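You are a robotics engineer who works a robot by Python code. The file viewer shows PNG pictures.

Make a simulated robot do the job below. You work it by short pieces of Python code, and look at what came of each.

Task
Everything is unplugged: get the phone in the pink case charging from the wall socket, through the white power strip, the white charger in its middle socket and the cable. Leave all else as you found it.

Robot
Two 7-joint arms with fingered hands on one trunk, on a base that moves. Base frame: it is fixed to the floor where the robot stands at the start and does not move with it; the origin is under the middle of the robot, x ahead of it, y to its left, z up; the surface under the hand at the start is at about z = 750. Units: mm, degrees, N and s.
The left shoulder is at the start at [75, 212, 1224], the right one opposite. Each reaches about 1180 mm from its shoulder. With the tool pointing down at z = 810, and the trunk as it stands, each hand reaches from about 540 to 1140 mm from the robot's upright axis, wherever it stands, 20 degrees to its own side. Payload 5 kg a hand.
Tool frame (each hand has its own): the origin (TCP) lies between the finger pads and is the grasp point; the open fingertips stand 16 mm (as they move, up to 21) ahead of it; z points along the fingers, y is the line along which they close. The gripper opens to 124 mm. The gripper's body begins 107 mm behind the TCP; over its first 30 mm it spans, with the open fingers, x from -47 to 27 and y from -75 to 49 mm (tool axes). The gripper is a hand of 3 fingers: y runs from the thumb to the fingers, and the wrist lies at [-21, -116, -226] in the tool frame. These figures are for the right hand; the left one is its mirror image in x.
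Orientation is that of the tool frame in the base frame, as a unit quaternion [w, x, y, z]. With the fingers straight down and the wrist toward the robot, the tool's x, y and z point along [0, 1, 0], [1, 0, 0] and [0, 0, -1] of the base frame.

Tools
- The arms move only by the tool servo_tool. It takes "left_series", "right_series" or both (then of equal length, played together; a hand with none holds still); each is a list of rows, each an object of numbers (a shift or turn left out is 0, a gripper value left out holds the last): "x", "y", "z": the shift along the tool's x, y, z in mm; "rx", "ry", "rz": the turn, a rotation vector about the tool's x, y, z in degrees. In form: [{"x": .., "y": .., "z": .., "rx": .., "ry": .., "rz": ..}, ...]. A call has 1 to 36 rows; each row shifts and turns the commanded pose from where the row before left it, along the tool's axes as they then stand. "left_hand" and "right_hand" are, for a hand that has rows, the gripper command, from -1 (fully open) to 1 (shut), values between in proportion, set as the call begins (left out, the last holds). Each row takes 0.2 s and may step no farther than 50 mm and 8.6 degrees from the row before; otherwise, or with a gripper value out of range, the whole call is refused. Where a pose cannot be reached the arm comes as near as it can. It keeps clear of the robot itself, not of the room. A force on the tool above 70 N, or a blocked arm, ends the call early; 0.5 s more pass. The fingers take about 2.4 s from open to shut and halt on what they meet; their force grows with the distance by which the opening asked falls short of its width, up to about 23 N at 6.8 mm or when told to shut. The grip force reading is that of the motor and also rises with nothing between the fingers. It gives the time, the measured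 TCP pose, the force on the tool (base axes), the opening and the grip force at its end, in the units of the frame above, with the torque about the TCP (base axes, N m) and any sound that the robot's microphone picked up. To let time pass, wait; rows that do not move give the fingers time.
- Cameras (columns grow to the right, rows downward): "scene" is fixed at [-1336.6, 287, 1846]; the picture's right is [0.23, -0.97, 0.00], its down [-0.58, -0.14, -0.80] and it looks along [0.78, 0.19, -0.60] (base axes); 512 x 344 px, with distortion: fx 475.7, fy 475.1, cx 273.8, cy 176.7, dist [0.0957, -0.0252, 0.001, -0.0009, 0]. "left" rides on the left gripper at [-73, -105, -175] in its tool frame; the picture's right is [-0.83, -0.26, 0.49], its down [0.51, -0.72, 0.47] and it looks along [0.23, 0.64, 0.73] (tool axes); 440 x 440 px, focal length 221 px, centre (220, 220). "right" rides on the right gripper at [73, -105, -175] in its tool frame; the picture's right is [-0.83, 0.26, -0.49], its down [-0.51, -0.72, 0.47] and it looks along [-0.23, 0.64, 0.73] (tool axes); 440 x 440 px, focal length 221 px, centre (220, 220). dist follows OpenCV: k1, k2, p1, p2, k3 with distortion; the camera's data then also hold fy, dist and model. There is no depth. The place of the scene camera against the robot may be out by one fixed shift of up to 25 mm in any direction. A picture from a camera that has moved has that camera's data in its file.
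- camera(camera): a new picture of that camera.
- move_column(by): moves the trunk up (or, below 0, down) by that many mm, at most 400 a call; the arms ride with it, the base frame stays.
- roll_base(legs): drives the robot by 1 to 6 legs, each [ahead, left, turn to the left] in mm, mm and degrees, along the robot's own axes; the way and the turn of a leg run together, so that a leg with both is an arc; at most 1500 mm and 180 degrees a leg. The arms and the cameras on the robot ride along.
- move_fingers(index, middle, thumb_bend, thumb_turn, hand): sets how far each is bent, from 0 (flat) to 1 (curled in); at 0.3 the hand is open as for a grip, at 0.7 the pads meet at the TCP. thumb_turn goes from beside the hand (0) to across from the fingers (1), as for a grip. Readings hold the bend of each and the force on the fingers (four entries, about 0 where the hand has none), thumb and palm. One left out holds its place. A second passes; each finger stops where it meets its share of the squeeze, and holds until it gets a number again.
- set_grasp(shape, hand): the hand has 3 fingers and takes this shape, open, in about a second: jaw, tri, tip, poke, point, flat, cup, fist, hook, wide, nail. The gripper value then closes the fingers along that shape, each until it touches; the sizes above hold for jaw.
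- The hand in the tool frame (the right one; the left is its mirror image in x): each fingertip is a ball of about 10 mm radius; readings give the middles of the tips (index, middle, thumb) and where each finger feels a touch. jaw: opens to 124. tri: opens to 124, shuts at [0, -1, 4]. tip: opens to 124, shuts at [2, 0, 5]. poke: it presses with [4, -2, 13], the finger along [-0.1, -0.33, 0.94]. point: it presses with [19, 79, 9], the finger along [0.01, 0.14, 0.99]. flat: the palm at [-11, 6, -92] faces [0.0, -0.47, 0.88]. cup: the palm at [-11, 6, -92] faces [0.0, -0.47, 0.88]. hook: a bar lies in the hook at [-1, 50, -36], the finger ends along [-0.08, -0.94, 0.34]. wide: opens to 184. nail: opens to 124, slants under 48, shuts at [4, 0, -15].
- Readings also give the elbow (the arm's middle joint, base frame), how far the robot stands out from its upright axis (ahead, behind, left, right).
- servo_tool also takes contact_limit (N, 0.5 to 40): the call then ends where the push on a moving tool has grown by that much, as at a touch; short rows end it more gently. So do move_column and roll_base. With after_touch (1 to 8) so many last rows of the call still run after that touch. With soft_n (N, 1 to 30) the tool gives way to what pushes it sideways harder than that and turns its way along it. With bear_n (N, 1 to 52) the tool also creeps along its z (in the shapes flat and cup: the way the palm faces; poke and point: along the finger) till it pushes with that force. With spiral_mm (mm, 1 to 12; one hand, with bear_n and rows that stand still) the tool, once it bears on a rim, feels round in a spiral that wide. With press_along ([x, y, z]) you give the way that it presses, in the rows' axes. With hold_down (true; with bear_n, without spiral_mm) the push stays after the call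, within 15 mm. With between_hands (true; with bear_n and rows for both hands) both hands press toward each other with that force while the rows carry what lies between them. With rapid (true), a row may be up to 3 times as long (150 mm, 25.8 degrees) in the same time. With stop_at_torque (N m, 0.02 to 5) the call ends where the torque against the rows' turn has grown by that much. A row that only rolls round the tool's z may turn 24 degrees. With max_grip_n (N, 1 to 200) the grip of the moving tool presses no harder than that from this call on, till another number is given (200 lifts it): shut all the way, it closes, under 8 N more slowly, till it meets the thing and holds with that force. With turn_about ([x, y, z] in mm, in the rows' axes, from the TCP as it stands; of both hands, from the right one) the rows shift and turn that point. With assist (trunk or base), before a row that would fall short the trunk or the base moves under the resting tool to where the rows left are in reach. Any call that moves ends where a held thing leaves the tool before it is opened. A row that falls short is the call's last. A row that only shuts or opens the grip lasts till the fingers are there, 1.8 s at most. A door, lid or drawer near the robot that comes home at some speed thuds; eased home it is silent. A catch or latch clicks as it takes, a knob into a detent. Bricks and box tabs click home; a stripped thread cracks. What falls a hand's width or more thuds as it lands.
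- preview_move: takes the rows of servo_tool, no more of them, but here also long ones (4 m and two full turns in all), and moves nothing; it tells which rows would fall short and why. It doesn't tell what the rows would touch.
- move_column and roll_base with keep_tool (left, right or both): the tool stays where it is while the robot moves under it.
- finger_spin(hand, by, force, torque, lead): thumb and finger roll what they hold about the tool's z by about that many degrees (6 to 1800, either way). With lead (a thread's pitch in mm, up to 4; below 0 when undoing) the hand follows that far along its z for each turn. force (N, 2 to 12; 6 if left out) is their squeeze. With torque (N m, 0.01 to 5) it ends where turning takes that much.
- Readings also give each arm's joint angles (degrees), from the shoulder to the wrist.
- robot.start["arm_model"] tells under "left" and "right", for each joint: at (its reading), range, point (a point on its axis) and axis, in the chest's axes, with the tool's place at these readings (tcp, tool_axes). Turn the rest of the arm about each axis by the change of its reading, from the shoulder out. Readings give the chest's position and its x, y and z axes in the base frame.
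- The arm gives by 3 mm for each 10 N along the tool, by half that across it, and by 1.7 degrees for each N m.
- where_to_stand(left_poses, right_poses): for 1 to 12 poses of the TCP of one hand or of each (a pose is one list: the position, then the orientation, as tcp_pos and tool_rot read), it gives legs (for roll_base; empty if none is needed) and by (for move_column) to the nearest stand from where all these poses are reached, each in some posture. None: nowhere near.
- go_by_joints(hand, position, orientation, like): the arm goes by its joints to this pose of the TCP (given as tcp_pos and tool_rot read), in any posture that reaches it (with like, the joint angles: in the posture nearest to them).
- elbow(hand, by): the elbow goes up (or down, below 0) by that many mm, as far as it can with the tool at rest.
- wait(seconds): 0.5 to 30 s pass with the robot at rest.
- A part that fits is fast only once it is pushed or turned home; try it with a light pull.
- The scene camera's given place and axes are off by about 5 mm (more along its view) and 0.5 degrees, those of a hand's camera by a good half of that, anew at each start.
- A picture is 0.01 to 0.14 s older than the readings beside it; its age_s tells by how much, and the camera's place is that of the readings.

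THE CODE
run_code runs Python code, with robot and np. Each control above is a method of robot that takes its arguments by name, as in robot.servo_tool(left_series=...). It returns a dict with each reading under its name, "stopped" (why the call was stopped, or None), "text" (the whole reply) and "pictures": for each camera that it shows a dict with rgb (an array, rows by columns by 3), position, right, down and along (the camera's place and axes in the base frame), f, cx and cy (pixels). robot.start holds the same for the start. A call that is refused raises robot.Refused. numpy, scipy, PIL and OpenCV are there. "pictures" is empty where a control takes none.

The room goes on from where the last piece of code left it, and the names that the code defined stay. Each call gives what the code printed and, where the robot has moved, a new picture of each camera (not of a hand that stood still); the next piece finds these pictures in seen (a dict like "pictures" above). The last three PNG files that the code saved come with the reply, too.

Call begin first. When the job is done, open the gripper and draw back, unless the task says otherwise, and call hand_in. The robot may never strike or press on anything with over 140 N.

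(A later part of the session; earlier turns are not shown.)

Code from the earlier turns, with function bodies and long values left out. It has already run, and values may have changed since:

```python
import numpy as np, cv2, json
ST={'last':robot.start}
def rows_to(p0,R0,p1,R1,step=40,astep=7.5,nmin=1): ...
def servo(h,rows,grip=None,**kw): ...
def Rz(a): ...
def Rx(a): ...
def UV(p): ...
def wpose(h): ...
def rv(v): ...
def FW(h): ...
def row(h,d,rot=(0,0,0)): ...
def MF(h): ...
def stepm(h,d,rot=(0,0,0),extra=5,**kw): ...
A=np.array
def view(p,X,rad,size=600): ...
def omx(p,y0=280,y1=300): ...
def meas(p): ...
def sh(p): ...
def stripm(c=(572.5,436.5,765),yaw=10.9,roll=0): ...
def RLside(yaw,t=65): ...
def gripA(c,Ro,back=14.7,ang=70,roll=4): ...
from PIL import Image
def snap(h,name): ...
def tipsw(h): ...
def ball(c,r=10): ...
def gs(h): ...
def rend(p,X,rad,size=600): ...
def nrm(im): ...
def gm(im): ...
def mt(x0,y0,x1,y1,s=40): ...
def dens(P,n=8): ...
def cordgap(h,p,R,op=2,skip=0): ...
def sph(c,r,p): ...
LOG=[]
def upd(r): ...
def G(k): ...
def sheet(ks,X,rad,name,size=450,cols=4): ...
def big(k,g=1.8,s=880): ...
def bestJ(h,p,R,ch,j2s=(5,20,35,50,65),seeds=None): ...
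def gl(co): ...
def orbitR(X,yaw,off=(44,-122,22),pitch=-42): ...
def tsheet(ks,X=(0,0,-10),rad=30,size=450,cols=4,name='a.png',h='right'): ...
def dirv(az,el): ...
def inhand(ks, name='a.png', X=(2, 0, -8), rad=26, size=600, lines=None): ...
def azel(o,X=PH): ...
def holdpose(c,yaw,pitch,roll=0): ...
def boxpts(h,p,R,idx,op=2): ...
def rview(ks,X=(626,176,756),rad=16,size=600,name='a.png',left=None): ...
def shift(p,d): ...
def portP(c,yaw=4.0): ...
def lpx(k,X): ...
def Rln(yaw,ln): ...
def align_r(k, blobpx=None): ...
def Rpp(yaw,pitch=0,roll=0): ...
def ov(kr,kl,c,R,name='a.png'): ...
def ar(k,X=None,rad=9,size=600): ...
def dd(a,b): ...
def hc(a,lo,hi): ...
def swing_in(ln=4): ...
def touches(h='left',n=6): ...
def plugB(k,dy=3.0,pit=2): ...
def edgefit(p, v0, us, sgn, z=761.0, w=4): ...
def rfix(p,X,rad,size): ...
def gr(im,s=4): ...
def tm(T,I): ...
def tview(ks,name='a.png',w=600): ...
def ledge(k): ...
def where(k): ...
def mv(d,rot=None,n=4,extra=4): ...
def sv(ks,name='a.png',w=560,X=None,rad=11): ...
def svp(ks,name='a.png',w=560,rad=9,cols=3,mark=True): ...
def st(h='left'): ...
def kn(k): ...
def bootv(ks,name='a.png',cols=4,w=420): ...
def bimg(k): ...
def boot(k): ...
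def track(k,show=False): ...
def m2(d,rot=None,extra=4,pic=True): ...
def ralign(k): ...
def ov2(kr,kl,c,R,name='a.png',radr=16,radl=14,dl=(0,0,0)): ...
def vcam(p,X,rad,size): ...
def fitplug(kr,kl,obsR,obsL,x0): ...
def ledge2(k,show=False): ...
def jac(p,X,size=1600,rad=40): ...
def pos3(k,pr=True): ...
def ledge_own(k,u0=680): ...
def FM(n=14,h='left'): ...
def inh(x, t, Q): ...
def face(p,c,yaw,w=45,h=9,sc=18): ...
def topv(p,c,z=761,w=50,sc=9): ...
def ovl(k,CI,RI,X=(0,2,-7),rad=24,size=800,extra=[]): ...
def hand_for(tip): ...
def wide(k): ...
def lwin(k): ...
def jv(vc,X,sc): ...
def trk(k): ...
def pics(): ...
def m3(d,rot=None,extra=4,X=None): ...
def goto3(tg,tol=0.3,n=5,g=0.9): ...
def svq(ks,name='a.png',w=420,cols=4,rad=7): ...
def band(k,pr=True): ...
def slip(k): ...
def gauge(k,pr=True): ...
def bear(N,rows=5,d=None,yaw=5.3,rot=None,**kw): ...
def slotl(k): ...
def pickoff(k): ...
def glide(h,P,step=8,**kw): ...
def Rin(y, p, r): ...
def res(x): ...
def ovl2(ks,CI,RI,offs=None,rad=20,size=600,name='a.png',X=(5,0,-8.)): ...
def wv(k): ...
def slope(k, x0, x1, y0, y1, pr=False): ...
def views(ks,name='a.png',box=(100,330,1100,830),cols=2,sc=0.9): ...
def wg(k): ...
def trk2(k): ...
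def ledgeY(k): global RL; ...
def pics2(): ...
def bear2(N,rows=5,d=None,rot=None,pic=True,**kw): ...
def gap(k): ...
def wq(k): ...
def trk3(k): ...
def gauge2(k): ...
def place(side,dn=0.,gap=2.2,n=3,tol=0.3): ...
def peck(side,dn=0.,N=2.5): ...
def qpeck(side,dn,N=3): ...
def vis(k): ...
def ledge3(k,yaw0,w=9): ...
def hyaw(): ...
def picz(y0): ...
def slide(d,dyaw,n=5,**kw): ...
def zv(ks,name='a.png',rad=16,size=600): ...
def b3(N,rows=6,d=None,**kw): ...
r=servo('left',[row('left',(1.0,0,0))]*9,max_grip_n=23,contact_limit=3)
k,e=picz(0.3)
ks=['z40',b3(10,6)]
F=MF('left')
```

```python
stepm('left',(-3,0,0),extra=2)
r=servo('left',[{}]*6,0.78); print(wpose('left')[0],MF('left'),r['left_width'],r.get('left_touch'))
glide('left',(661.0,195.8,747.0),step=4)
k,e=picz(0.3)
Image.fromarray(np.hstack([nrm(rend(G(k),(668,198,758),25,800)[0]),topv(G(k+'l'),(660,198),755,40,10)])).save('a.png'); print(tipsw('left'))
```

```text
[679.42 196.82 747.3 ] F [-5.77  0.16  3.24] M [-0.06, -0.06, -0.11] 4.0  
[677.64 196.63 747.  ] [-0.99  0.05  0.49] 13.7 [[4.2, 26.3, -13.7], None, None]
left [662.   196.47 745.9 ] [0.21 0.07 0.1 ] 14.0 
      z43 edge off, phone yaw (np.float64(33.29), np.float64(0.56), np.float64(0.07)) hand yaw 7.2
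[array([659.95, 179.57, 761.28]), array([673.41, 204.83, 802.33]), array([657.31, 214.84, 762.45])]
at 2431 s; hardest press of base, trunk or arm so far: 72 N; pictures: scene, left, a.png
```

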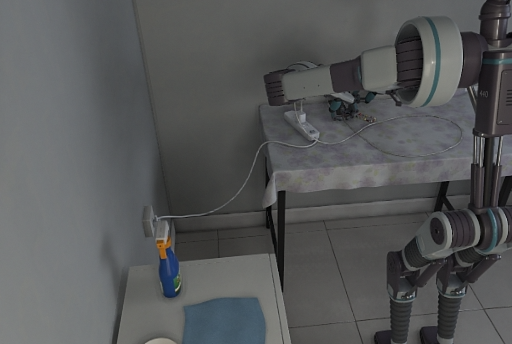

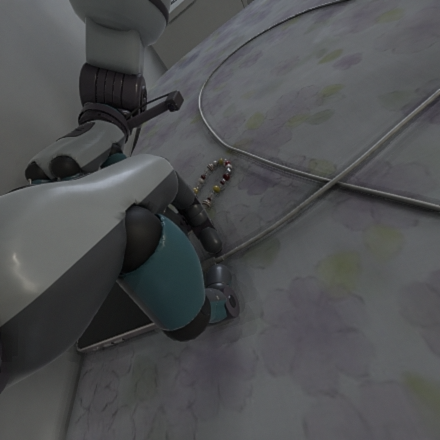

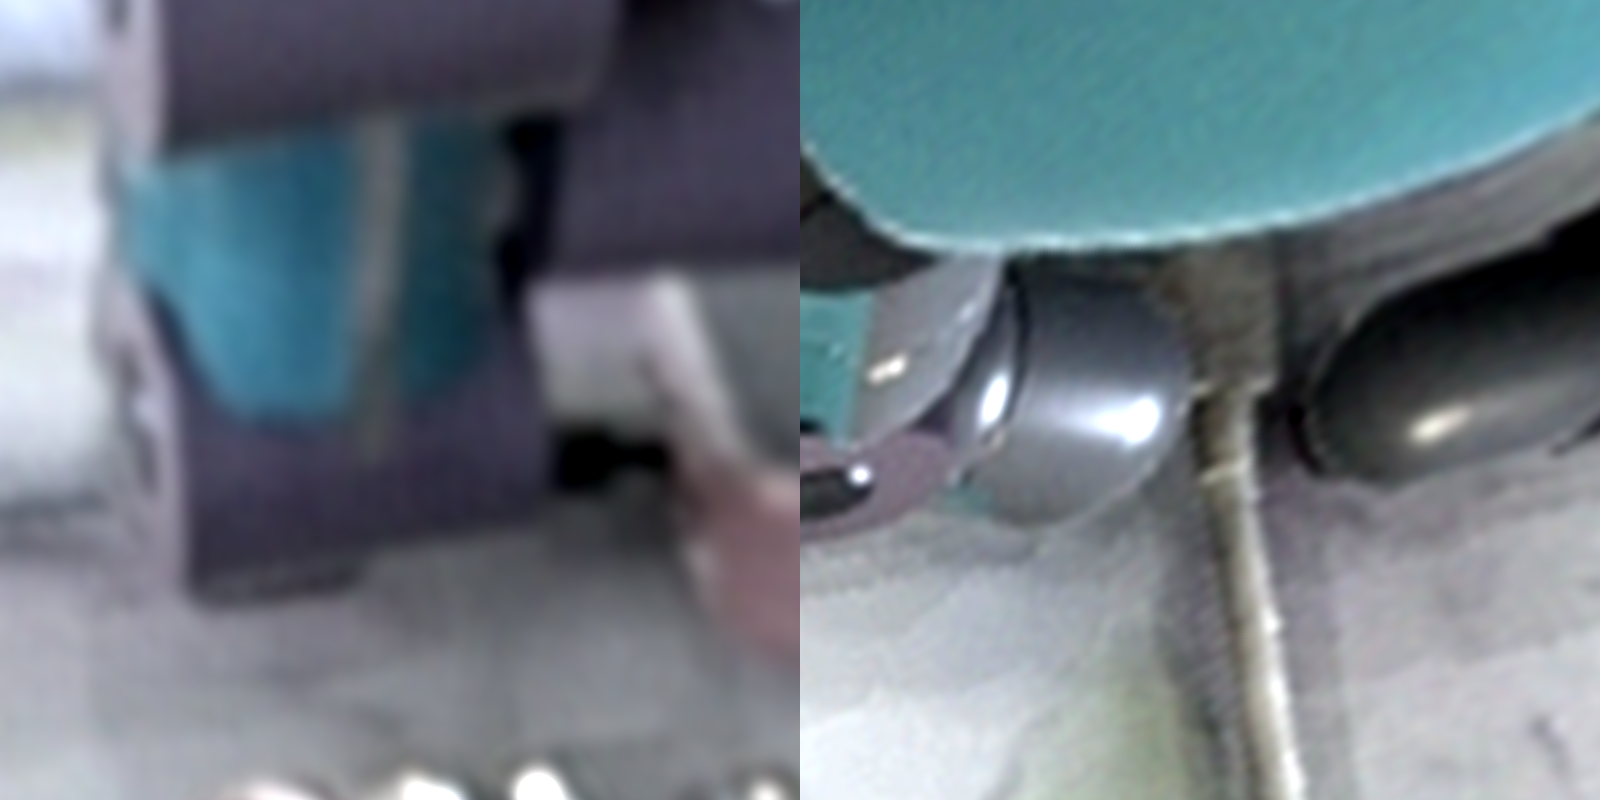

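```python
stepm('left',(-1.3,-1.1,0),extra=3)
r=servo('left',[{}]*9,1,max_grip_n=8); print(wpose('left')[0],MF('left'),r['left_width'],r.get('left_touch'),tipsw('left'),r['stopped'])
r=servo('left',[{}]*5,1,max_grip_n=23); print(wpose('left')[0],MF('left'),r['left_width'],r.get('left_touch'),tipsw('left'),r['stopped'])
k,e=picz(0.3); ks=[k]
ks.append(b3(4,5)); print(tipsw('left'),UV(ST['last']['left_moment']))
views(['z40']+ks,box=(200,300,1000,900),cols=3,sc=0.75)
inhand([ks[0]+'l',ks[1]+'l','z32l'],'b.png',X=(-5,0,-8),rad=26,size=600)
```

```text
[662.44 194.49 745.7 ] F [ 0.35 -0.01 -0.11] M [0.01, 0.01, -0.03] 14.0  
[661.37 194.78 745.8 ] [-0.65 -0.24  0.91] 0.1 [[-0.4, 3.8, -8.4], None, [1.5, -4.6, -8.7]] [array([656.49, 187.34, 759.77]), array([673.68, 202.57, 810.07]), array([657.15, 206.89, 761.19])] None
[661.41 194.87 745.6 ] [-0.28  0.02  1.11] 0.1 [[-1.5, 2.2, -8.4], None, [0.6, -5.7, -9.8]] [array([656.52, 187.44, 759.57]), array([673.39, 204.03, 813.5 ]), array([657.42, 206.85, 761.7 ])] None
      z44 edge off, phone yaw (np.float64(35.02), np.float64(0.37), np.float64(0.05)) hand yaw 7.2
bear 4 [661.85 194.92 745.5 ] F along/side/up [-3.38 -0.13  1.7 ] 0.1 
      z45 edge off, phone yaw (np.float64(35.09), np.float64(0.29), np.float64(0.06)) hand yaw 7.2
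       [[-3.4, 1.9, -9.0], None, [1.1, -3.8, -9.7]] [-5.77  0.55  2.  ]
[array([655.5 , 186.26, 758.95]), array([674.27, 204.07, 808.49]), array([656.77, 206.74, 761.31])] [-0.02 -0.02  0.03]
at 2437 s; hardest press of base, trunk or arm so far: 72 N; pictures: scene, left, a.png, b.png
```

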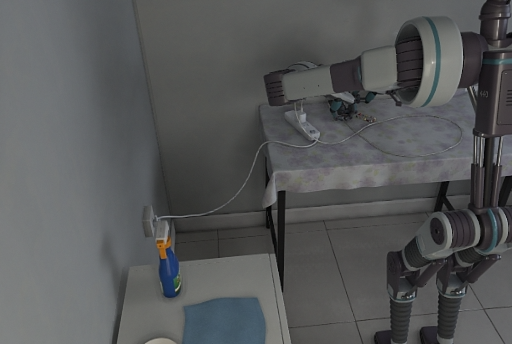

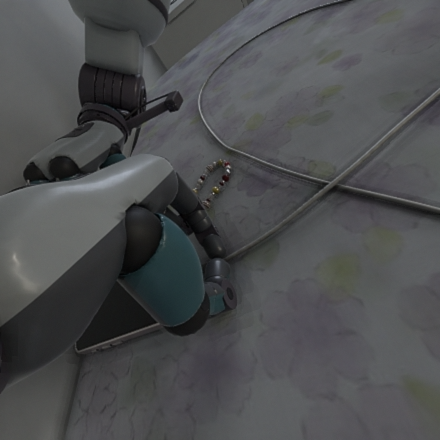

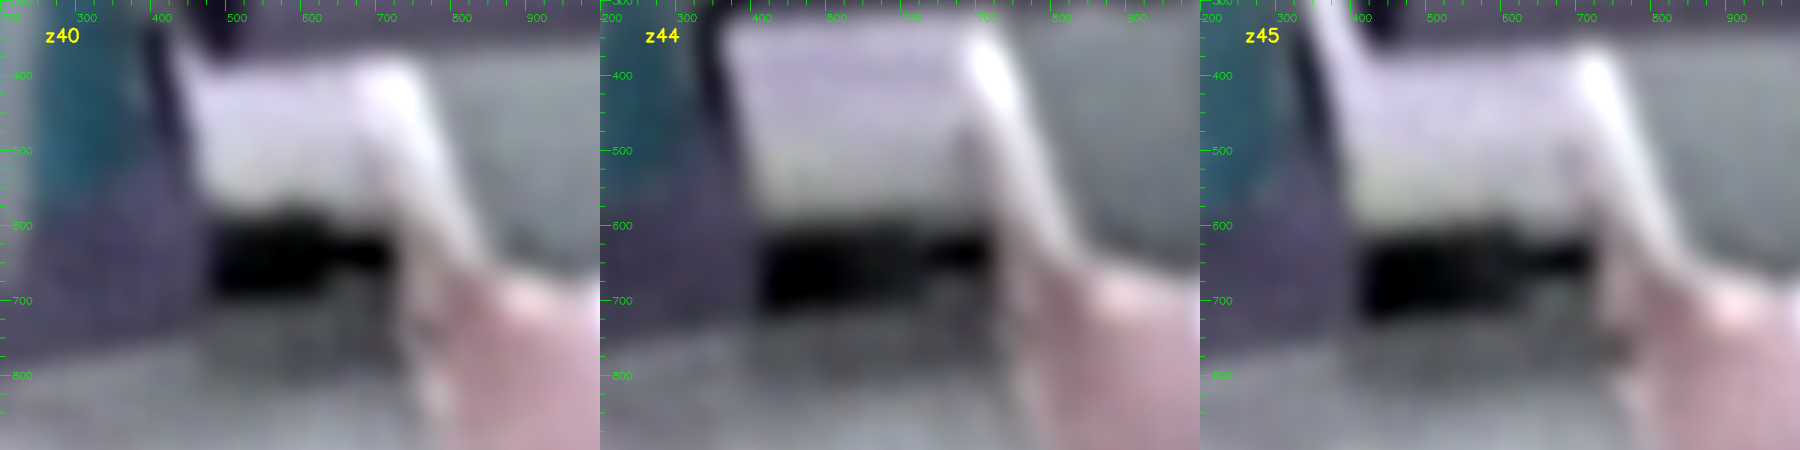

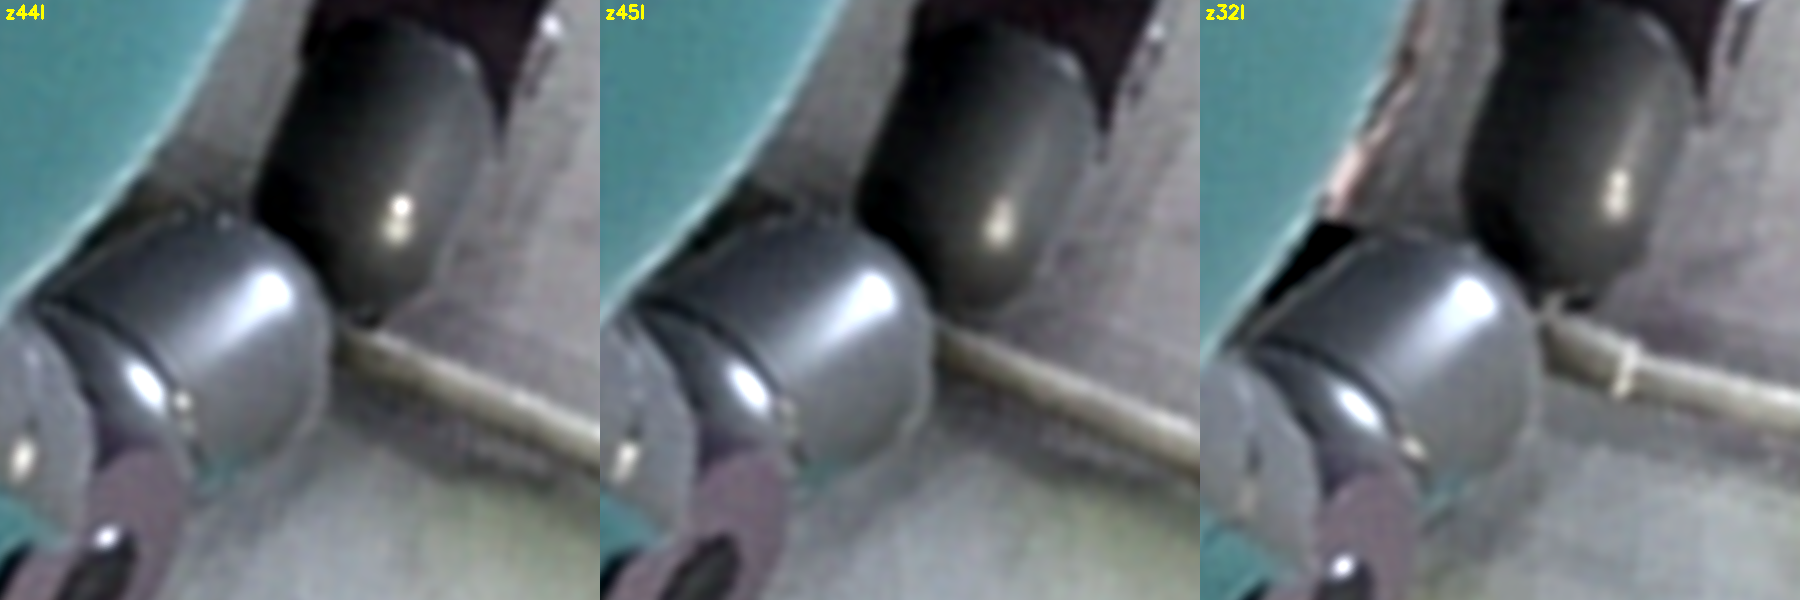

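```python
ks=[]
for i in range(4):
    ks.append(b3(6,4,d=[A([0,0,0.8])])); F=MF('left')
    if F[2]<0.5 or ST['last']['stopped']: break
if not ST['last']['stopped']: ks.append(b3(12,5)); print(tipsw('left'),UV(ST['last']['left_moment']))
views(ks,box=(200,300,1000,900),cols=3,sc=0.75)
```

```text
bear 6 [661.97 194.66 745.5 ] F along/side/up [-5.62 -0.15  0.84] 0.1 
      z46 edge off, phone yaw (np.float64(34.91), np.float64(0.26), np.float64(0.06)) hand yaw 7.2
       [[-2.8, 1.4, -8.7], None, [0.0, -4.9, -8.5]] [-6.96 -0.93  0.5 ]
bear 6 [661.56 194.71 746.  ] F along/side/up [-6.03 -0.88  0.05] 0.1 
      z47 edge off, phone yaw (np.float64(35.21), np.float64(0.21), np.float64(0.05)) hand yaw 7.1
       [[-0.7, 2.0, -9.1], None, [0.7, -5.2, -8.9]] [-4.77 -0.79  0.5 ]
bear 12 [662.36 194.84 747.  ] F along/side/up [-10.19  -1.17  -0.11] 0.1 
      z48 edge off, phone yaw (np.float64(35.63), np.float64(0.26), np.float64(0.05)) hand yaw 7.1
       [[-0.6, 1.6, -8.6], None, [-0.1, -4.8, -9.3]] [-10.9   -1.49   0.4 ]
[array([657.78, 187.64, 762.09]), array([674.87, 203.62, 809.07]), array([656.93, 206.64, 762.71])] [ 0.02 -0.11  0.04]
at 2441 s; hardest press of base, trunk or arm so far: 72 N; pictures: scene, a.png
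```

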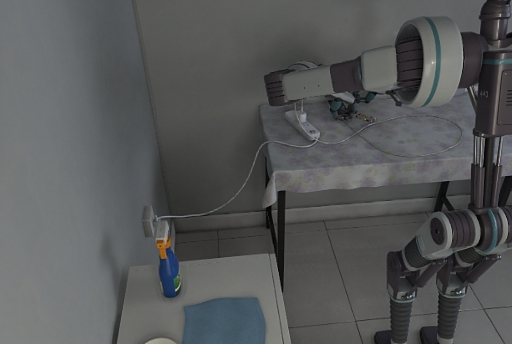

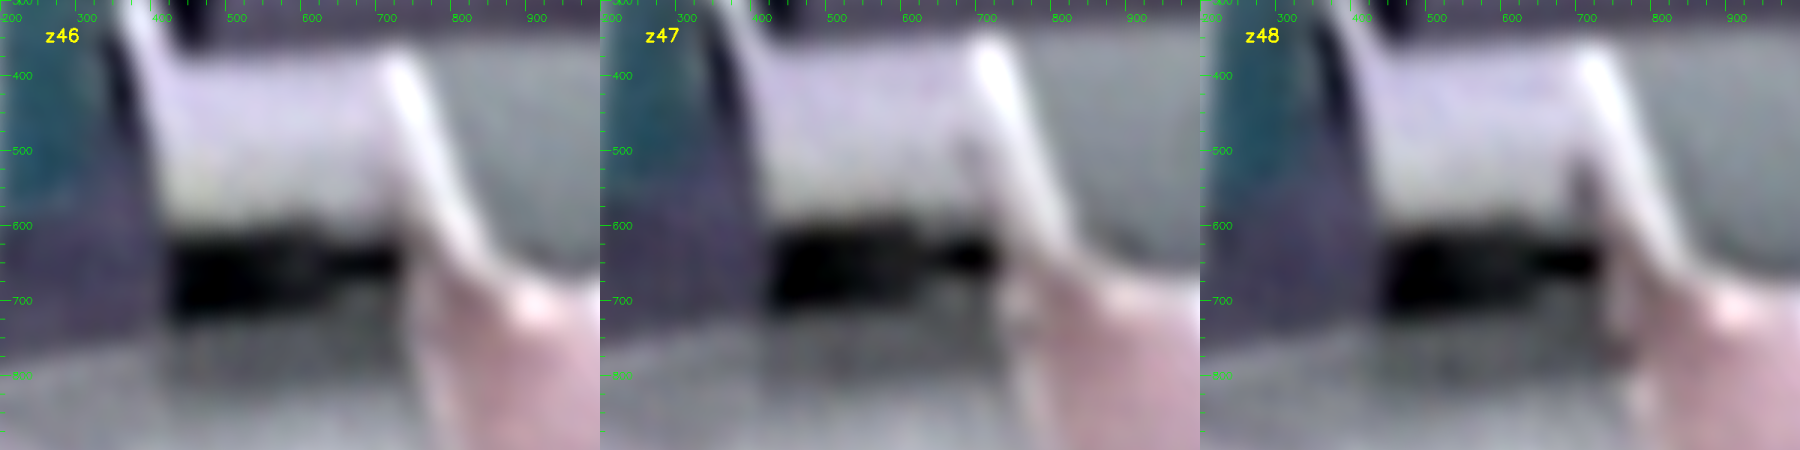

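```python
ks=[b3(10,4,d=[A([0,0.5,0.6])]*2)]
for N in [16,21]:
    F=MF('left')
    if abs(F[1])<2.5 and abs(F[2])<3 and not ST['last']['stopped'] and wpose('left')[0][0]<669: ks.append(b3(N,5)); print(tipsw('left'),UV(ST['last']['left_moment']))
views(ks,box=(200,300,1000,900),cols=3,sc=0.75)
```

```text
bear 10 [662.36 194.84 747.1 ] F along/side/up [-9.91 -1.85  0.07] 0.1 
      z49 edge off, phone yaw (np.float64(34.9), np.float64(0.26), np.float64(0.09)) hand yaw 7.1
       [[0.6, 3.0, -8.8], None, [1.0, -5.0, -9.8]] [-9.57 -2.2  -0.6 ]
bear 16 [662.83 194.67 747.1 ] F along/side/up [-13.99  -1.99   0.27] 0.1 
      z50 edge off, phone yaw (np.float64(35.8), np.float64(0.22), np.float64(0.06)) hand yaw 7.0
       [[-0.5, 2.9, -8.5], None, [0.2, -5.1, -7.7]] [-17.94  -2.61   0.1 ]
[array([658.2 , 187.42, 762.15]), array([674.78, 203.4 , 810.43]), array([657.38, 206.42, 762.84])] [ 0.01 -0.15 -0.03]
bear 21 [662.87 196.78 746.  ] F along/side/up [-15.85   1.94   1.25] 0.1 
      z51 edge off, phone yaw (np.float64(34.36), np.float64(0.23), np.float64(0.05)) hand yaw 7.0
       [[-1.0, 3.5, -6.8], None, [-0.4, -5.8, -8.1]] [-27.29  -0.52   0.3 ]
[array([656.92, 190.49, 759.52]), array([674.81, 205.61, 813.61]), array([657.46, 208.54, 761.75])] [ 0.02 -0.21 -0.06]
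at 2446 s; hardest press of base, trunk or arm so far: 72 N; pictures: scene, a.png
```

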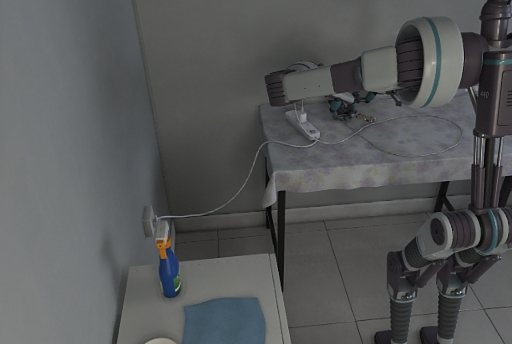

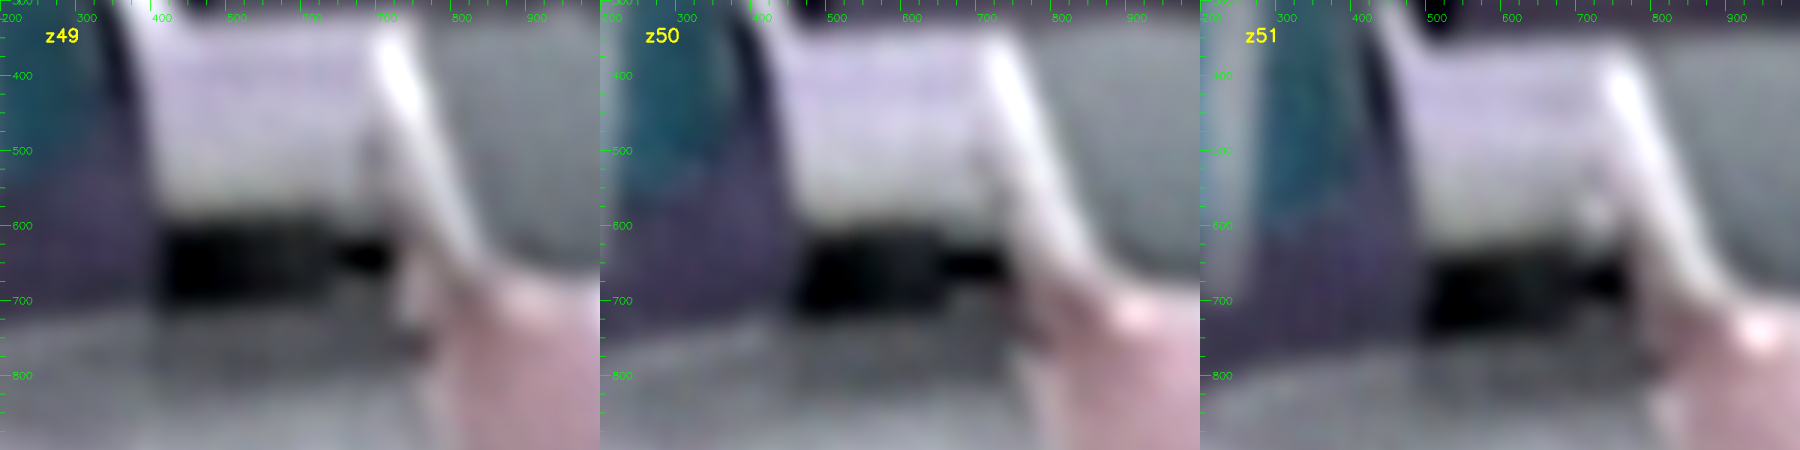

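```python
def prof(k):
    I=wv(k).mean(2); L=cv2.GaussianBlur(np.log(I.clip(0)+15),(0,0),2)
    S=cv2.GaussianBlur(L,(0,0),8)[600:720,660:740]; yb=600+int(S.mean(1).argmin())
    r1=L[yb-8:yb+9].mean(0); xr=690+int(np.gradient(r1)[690:830].argmax())
    r2=L[yb+38:yb+52].mean(0); d=np.gradient(cv2.GaussianBlur(r2[None],(0,0),4)[0]); xl=590+int(d[590:xr-25].argmax())
    return yb,xl,xr,round((xr-xl)/25,2)
for k in ['z9','z20','z32','z35','z40','z45','z48','z49','z50','z51']: print(k,prof(k))
ks=[b3(10,6)]; print(prof(ks[-1]))
for d in [(0,0,1.2),(0,-1.2,0),(0,0,-1.2),(0,1.2,0),(0,0,1.2)]:
    if ST['last']['stopped'] or wpose('left')[0][0]>669: break
    ks.append(b3(12,3,d=[A(d)/2]*2)); print('   ',d,prof(ks[-1]))
views(ks,box=(200,300,1000,900),cols=3,sc=0.75)
```

```text
z9 (624, 623, 719, 3.84)
z20 (627, 614, 714, 4.0)
z32 (647, 595, 726, 5.24)
z35 (611, 648, 703, 2.2)
z40 (641, 629, 721, 3.68)
z45 (648, 632, 725, 3.72)
z48 (650, 646, 730, 3.36)
z49 (643, 637, 720, 3.32)
z50 (656, 664, 741, 3.08)
z51 (678, 700, 769, 2.76)
bear 10 [663.48 196.13 746.5 ] F along/side/up [-13.61  -1.17   0.48] 0.1 
      z52 edge off, phone yaw (np.float64(34.75), np.float64(0.19), np.float64(0.08)) hand yaw 7.4
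       [[-1.0, 3.4, -8.5], None, [0.0, -5.5, -7.4]] [-9.59 -1.98  1.5 ]
(643, 688, 735, 1.88)
bear 12 [663.48 196.13 747.  ] F along/side/up [-11.97  -1.31  -0.82] 0.1 
      z53 edge off, phone yaw (np.float64(34.76), np.float64(0.27), np.float64(0.06)) hand yaw 7.4
       [[-1.1, 3.0, -6.6], None, [0.5, -4.9, -8.7]] [-11.37  -1.32  -0.6 ]
    (0, 0, 1.2) (644, 673, 736, 2.52)
bear 12 [664.45 195.88 748.  ] F along/side/up [-11.99  -0.74  -0.52] 0.1 
      z54 edge off, phone yaw (np.float64(35.04), np.float64(0.21), np.float64(0.05)) hand yaw 7.4
       [[-1.4, 2.6, -7.2], None, [0.1, -5.8, -8.1]] [-12.21  -0.69  -0.5 ]
    (0, -1.2, 0) (646, 683, 737, 2.16)
bear 12 [664.58 195.08 746.6 ] F along/side/up [-11.59  -0.3    0.98] 0.1 
      z55 edge off, phone yaw (np.float64(35.26), np.float64(0.25), np.float64(0.04)) hand yaw 7.4
       [[-1.1, 2.8, -7.2], None, [0.9, -6.2, -8.1]] [-13.97  -0.56   1.7 ]
    (0, 0, -1.2) (644, 670, 731, 2.44)
bear 12 [666.3  197.11 748.9 ] F along/side/up [-12.25  -1.87   0.06] 0.1 
      z56 edge off, phone yaw (np.float64(33.72), np.float64(0.22), np.float64(0.06)) hand yaw 7.5
       [[-1.3, 2.4, -8.1], None, [-0.4, -5.0, -8.0]] [-10.23  -1.1    1.1 ]
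    (0, 1.2, 0) (646, 681, 731, 2.0)
bear 12 [665.75 196.78 749.2 ] F along/side/up [-13.1   -1.85   0.12] 0.1 
      z57 edge off, phone yaw (np.float64(34.72), np.float64(0.23), np.float64(0.05)) hand yaw 7.4
       [[-0.1, 2.0, -7.8], None, [0.7, -5.8, -7.6]] [-13.28  -1.57  -0.7 ]
    (0, 0, 1.2) (647, 684, 736, 2.08)
at 2455 s; hardest press of base, trunk or arm so far: 72 N; pictures: scene, a.png
```

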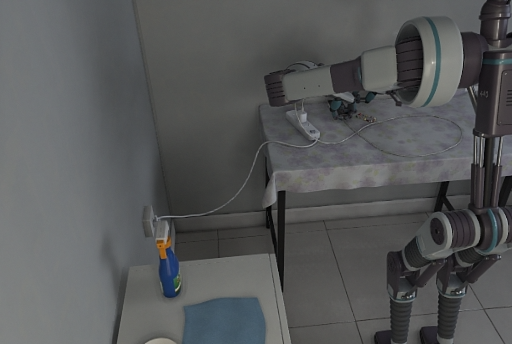

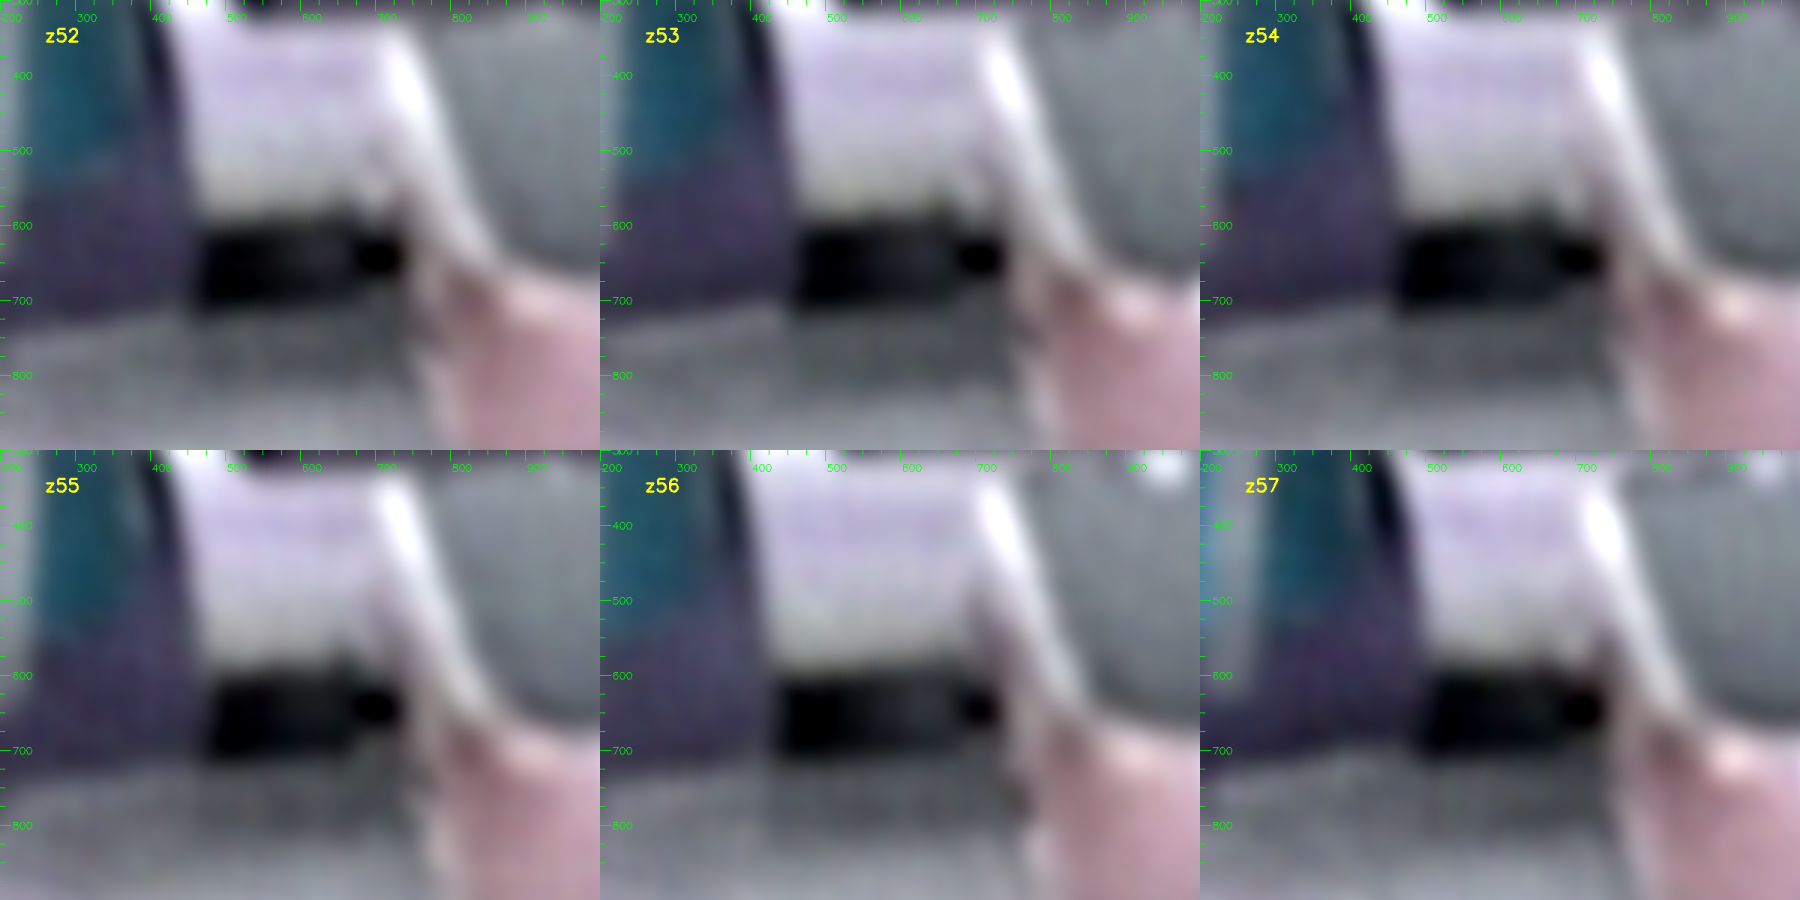

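```python
ks=[b3(12,4,d=[A([0,-0.8,-0.2])]*2)]; print(prof(ks[-1]))
for N,n in [(20,12),(20,12)]:
    F=MF('left')
    if ST['last']['stopped'] or wpose('left')[0][0]>671: break
    ks.append(b3(N,n)); print('   ',prof(ks[-1]),UV(ST['last']['left_moment']))
views(ks,box=(200,300,1000,900),cols=3,sc=0.75)
```

```text
bear 12 [663.89 194.38 748.2 ] F along/side/up [-11.39   0.77   0.62] 0.1 
      z58 edge off, phone yaw (np.float64(35.34), np.float64(0.4), np.float64(0.06)) hand yaw 7.6
       [[-0.1, 2.4, -7.5], None, [1.1, -5.8, -7.9]] [-10.43   0.36   0.7 ]
(650, 669, 731, 2.48)
bear 20 [665.32 194.49 748.1 ] F along/side/up [-18.69   0.25   0.5 ] 0.1 
      z59 edge off, phone yaw (np.float64(35.66), np.float64(0.4), np.float64(0.06)) hand yaw 7.5
       [[-0.1, 2.1, -7.4], None, [-0.6, -6.5, -7.9]] [-19.49  -0.76  -0.7 ]
    (654, 716, 742, 1.04) [ 0.03 -0.19 -0.06]
   >>> HEARD snap at 2462.2
bear 20 [667.04 193.95 747.4 ] F along/side/up [-18.74  -0.85  -0.19] 0.1 
      z60 edge off, phone yaw (np.float64(36.51), np.float64(0.22), np.float64(0.06)) hand yaw 7.2
       [[-1.6, 1.5, -6.2], None, [-1.3, -4.9, -8.6]] [-17.75  -0.97  -0.9 ]
    (647, 635, 736, 4.04) [ 0.01 -0.12  0.01]
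at 2462 s; hardest press of base, trunk or arm so far: 72 N; pictures: scene, left, a.png
```

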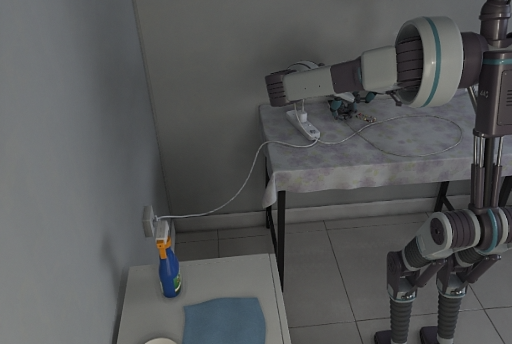

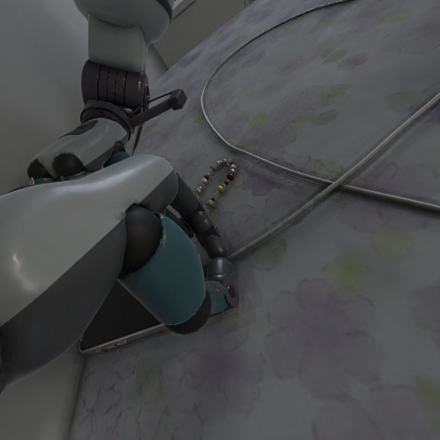

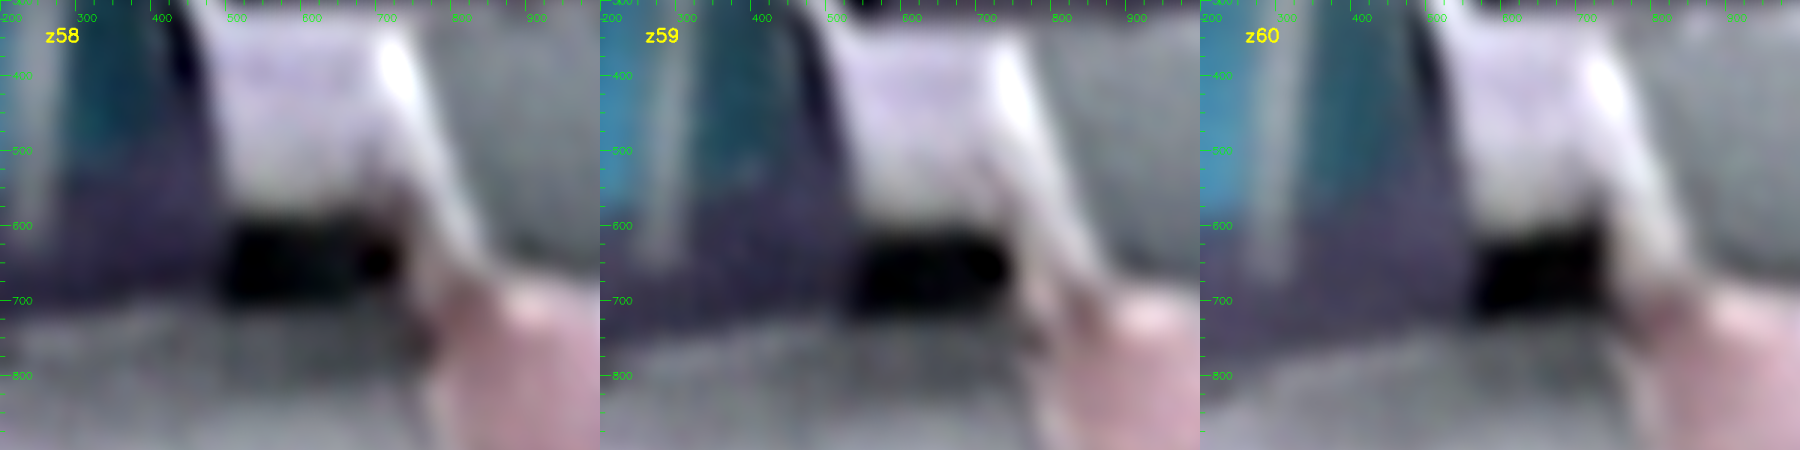

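```python
print(LOG); print(ST['last']['text'][:900])
for i in range(10):
    F=stepm('left',(-1.0,0,0),extra=2)
    if F[0]>-1.5: break
k,e=picz(0.3); views(['z60',k],box=(200,300,1000,900),cols=3,sc=0.75)
Image.fromarray(np.hstack([big(k,1.6),big(k+'l',2.2)])).save('b.png')
```

```text
[(2462.2, 'snap')]
clock: 2462.2
left_tcp_pos: [557.6, 414.3, 747.4]
left_tool_rot: [0.027, 0.971, 0.239, -0.003]
left_ft_force: [-16.3, -7.1, -0.9]
left_mean force: [-17.27, -7.33, -0.19]
left_moment: [0.05, -0.11, 0.01]
left_width: 0.1
left_gripper_force: 23.2
left_shape: nail
left_bend: [0.75, 1.0, 0.53, 1.0]
left_finger forces: [31.7, 0.0, 0.0, 0.0, 29.2, 0.0]
left_fingertips: [[-7.2, 7.5, -12.2], [12.1, -2.8, -69.5], [-5.2, -11.7, -14.7]]
left_touch: [[-1.6, 1.5, -6.2], -, [-1.3, -4.9, -8.6]]
left_joint angles: [76.0, 44.7, -76.2, 77.4, 107.2, -53.3, -67.7]
left_elbow: [102.7, 594.0, 1100.7]
right_tcp_pos: [691.9, 409.4, 778.4]
right_tool_rot: [0.046, -0.098, 0.913, 0.393]
right_ft_force: [-0.5, -0.1, 0.4]
right_mean force: [0.1, 0.15, -0.07]
right_moment: [-0.01, -0.02, -0.02]
right_width: 39.4
right_gripper_force: 0.1
right_shape: fingers
right_bend: [0.71, 0.72, 1.0, 1.0]
right_finger forces: [0.0,
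[666.97 193.76 747.  ] F [-17.82  -0.16  -0.7 ] M [0.04, -0.17, 0.03] 0.1  
[669.69 194.46 747.6 ] F [-16.46  -0.93  -0.75] M [-0.03, -0.13, 0.05] 0.1  
[666.95 193.99 747.9 ] F [-14.54  -0.9    0.1 ] M [-0.02, -0.11, -0.02] 0.1  
[666.87 194.34 748.2 ] F [-11.36  -0.83  -0.03] M [0.0, -0.08, -0.04] 0.1  
[666.81 194.47 748.1 ] F [-9.09 -0.23  0.08] M [0.06, -0.05, 0.04] 0.1  
[666.45 195.24 747.5 ] F [-6.14 -0.34  0.18] M [0.01, -0.04, 0.04] 0.1  
[666.25 194.99 747.8 ] F [-3.54  0.31  0.18] M [0.01, 0.06, 0.01] 0.1  
[664.83 194.88 749.5 ] F [-2.08  0.15 -0.54] M [0.0, 0.01, 0.03] 0.1  
[663.72 194.76 749.6 ] F [-1.48  0.17 -0.88] M [0.0, 0.0, 0.02] 0.1  
      z61 edge off, phone yaw (np.float64(33.89), np.float64(1.0), np.float64(0.06)) hand yaw 7.6
at 2470 s; hardest press of base, trunk or arm so far: 72 N; pictures: scene, a.png, b.png
```

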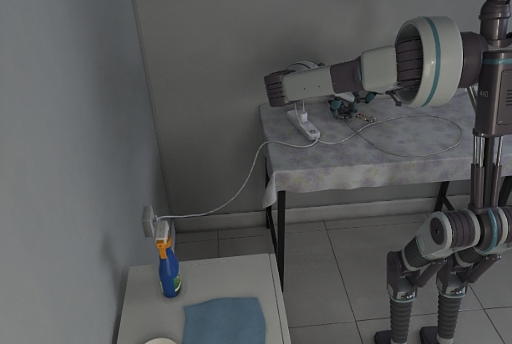

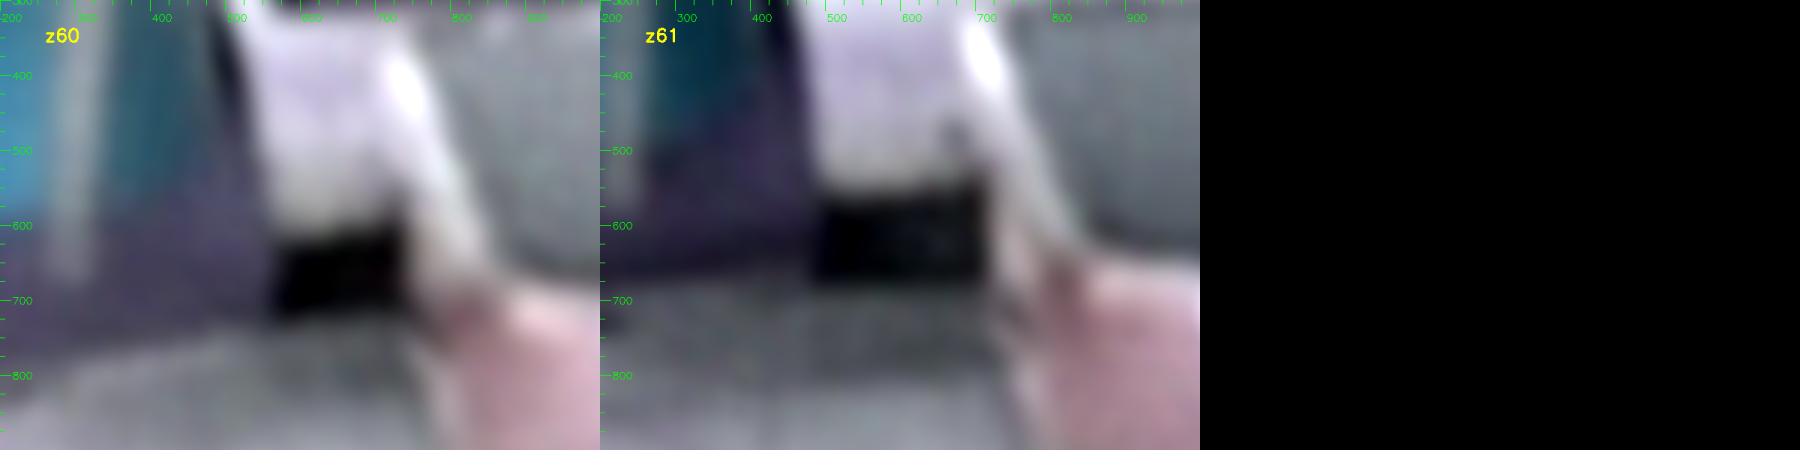

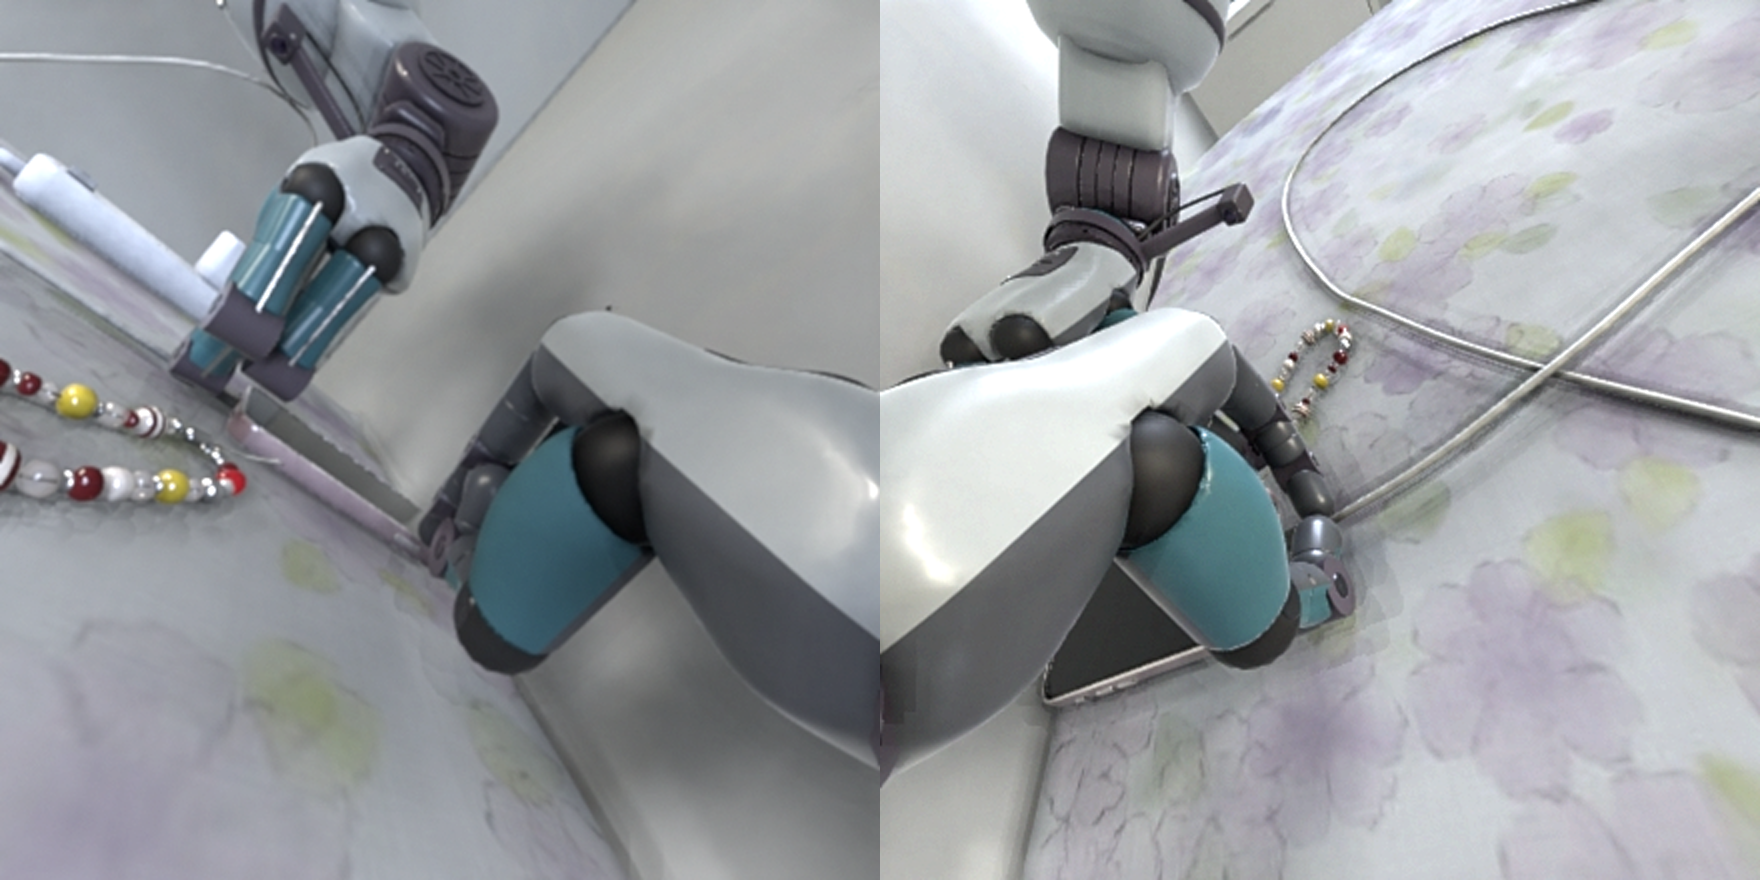

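```python
r=servo('left',[{}]*6,0.78,max_grip_n=8); print(wpose('left')[0],MF('left'),r['left_width'],r.get('left_touch'))
p,R=wpose('left'); r=servo('left',rows_to(p,R,A([672,195.0,746.8]),Rz(3)@Rx(-1.5)@Rln(0,1),3,1.0)+[{}]*3); print(wpose('left')[0],MF('left'),r.get('left_touch'))
r=servo('left',[{}]*10,1,max_grip_n=9); print(wpose('left')[0],MF('left'),r['left_width'],r.get('left_touch'))
for i in range(4):
    if MF('left')[2]<0.6: break
    stepm('left',(0,0,0.6),extra=3)
CI=A([10.,-1.5,-8.0]); tipT=A([10,-1.5,-8.])
ks=[]
for i in range(2):
    slide((-10,-3.0,0),0.9,n=5); k,e=picz(1+i); ks.append(k); print(ST['last'].get('left_touch'))
zv(ks)
```

```text
[663.94 194.79 749.9 ] [-0.54  0.21 -0.16] 14.0 None
[671.39 196.18 747.  ] [ 0.09  0.18 -0.24] None
[671.42 196.27 747.4 ] [ 0.27 -0.08  0.79] 4.8 [[-4.1, 4.1, -9.6], None, [-2.3, -5.9, -11.2]]
[673.7  195.21 746.6 ] F [ 0.05 -0.08  0.64] M [0.01, 0.01, -0.02] 4.8  
[673.73 195.3  746.8 ] F [ 0.07 -0.16  0.46] M [-0.01, -0.01, 0.01] 3.7  
[664.02 191.56 747.  ] [ 0.38  0.51 -0.29] 
      z62 edge off, phone yaw (np.float64(34.6), np.float64(1.97), np.float64(0.05)) hand yaw 3.8
[[-1.7, 4.3, -8.3], None, [-0.9, -4.4, -9.3]]
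[654.85 188.14 746.4 ] [0.69 0.04 0.29] 
      z63 edge off, phone yaw (np.float64(34.53), np.float64(2.5), np.float64(0.04)) hand yaw 4.3
[[-2.0, 4.1, -8.2], None, [-0.3, -4.4, -9.1]]
at 2483 s; hardest press of base, trunk or arm so far: 72 N; pictures: scene, left, a.png
```

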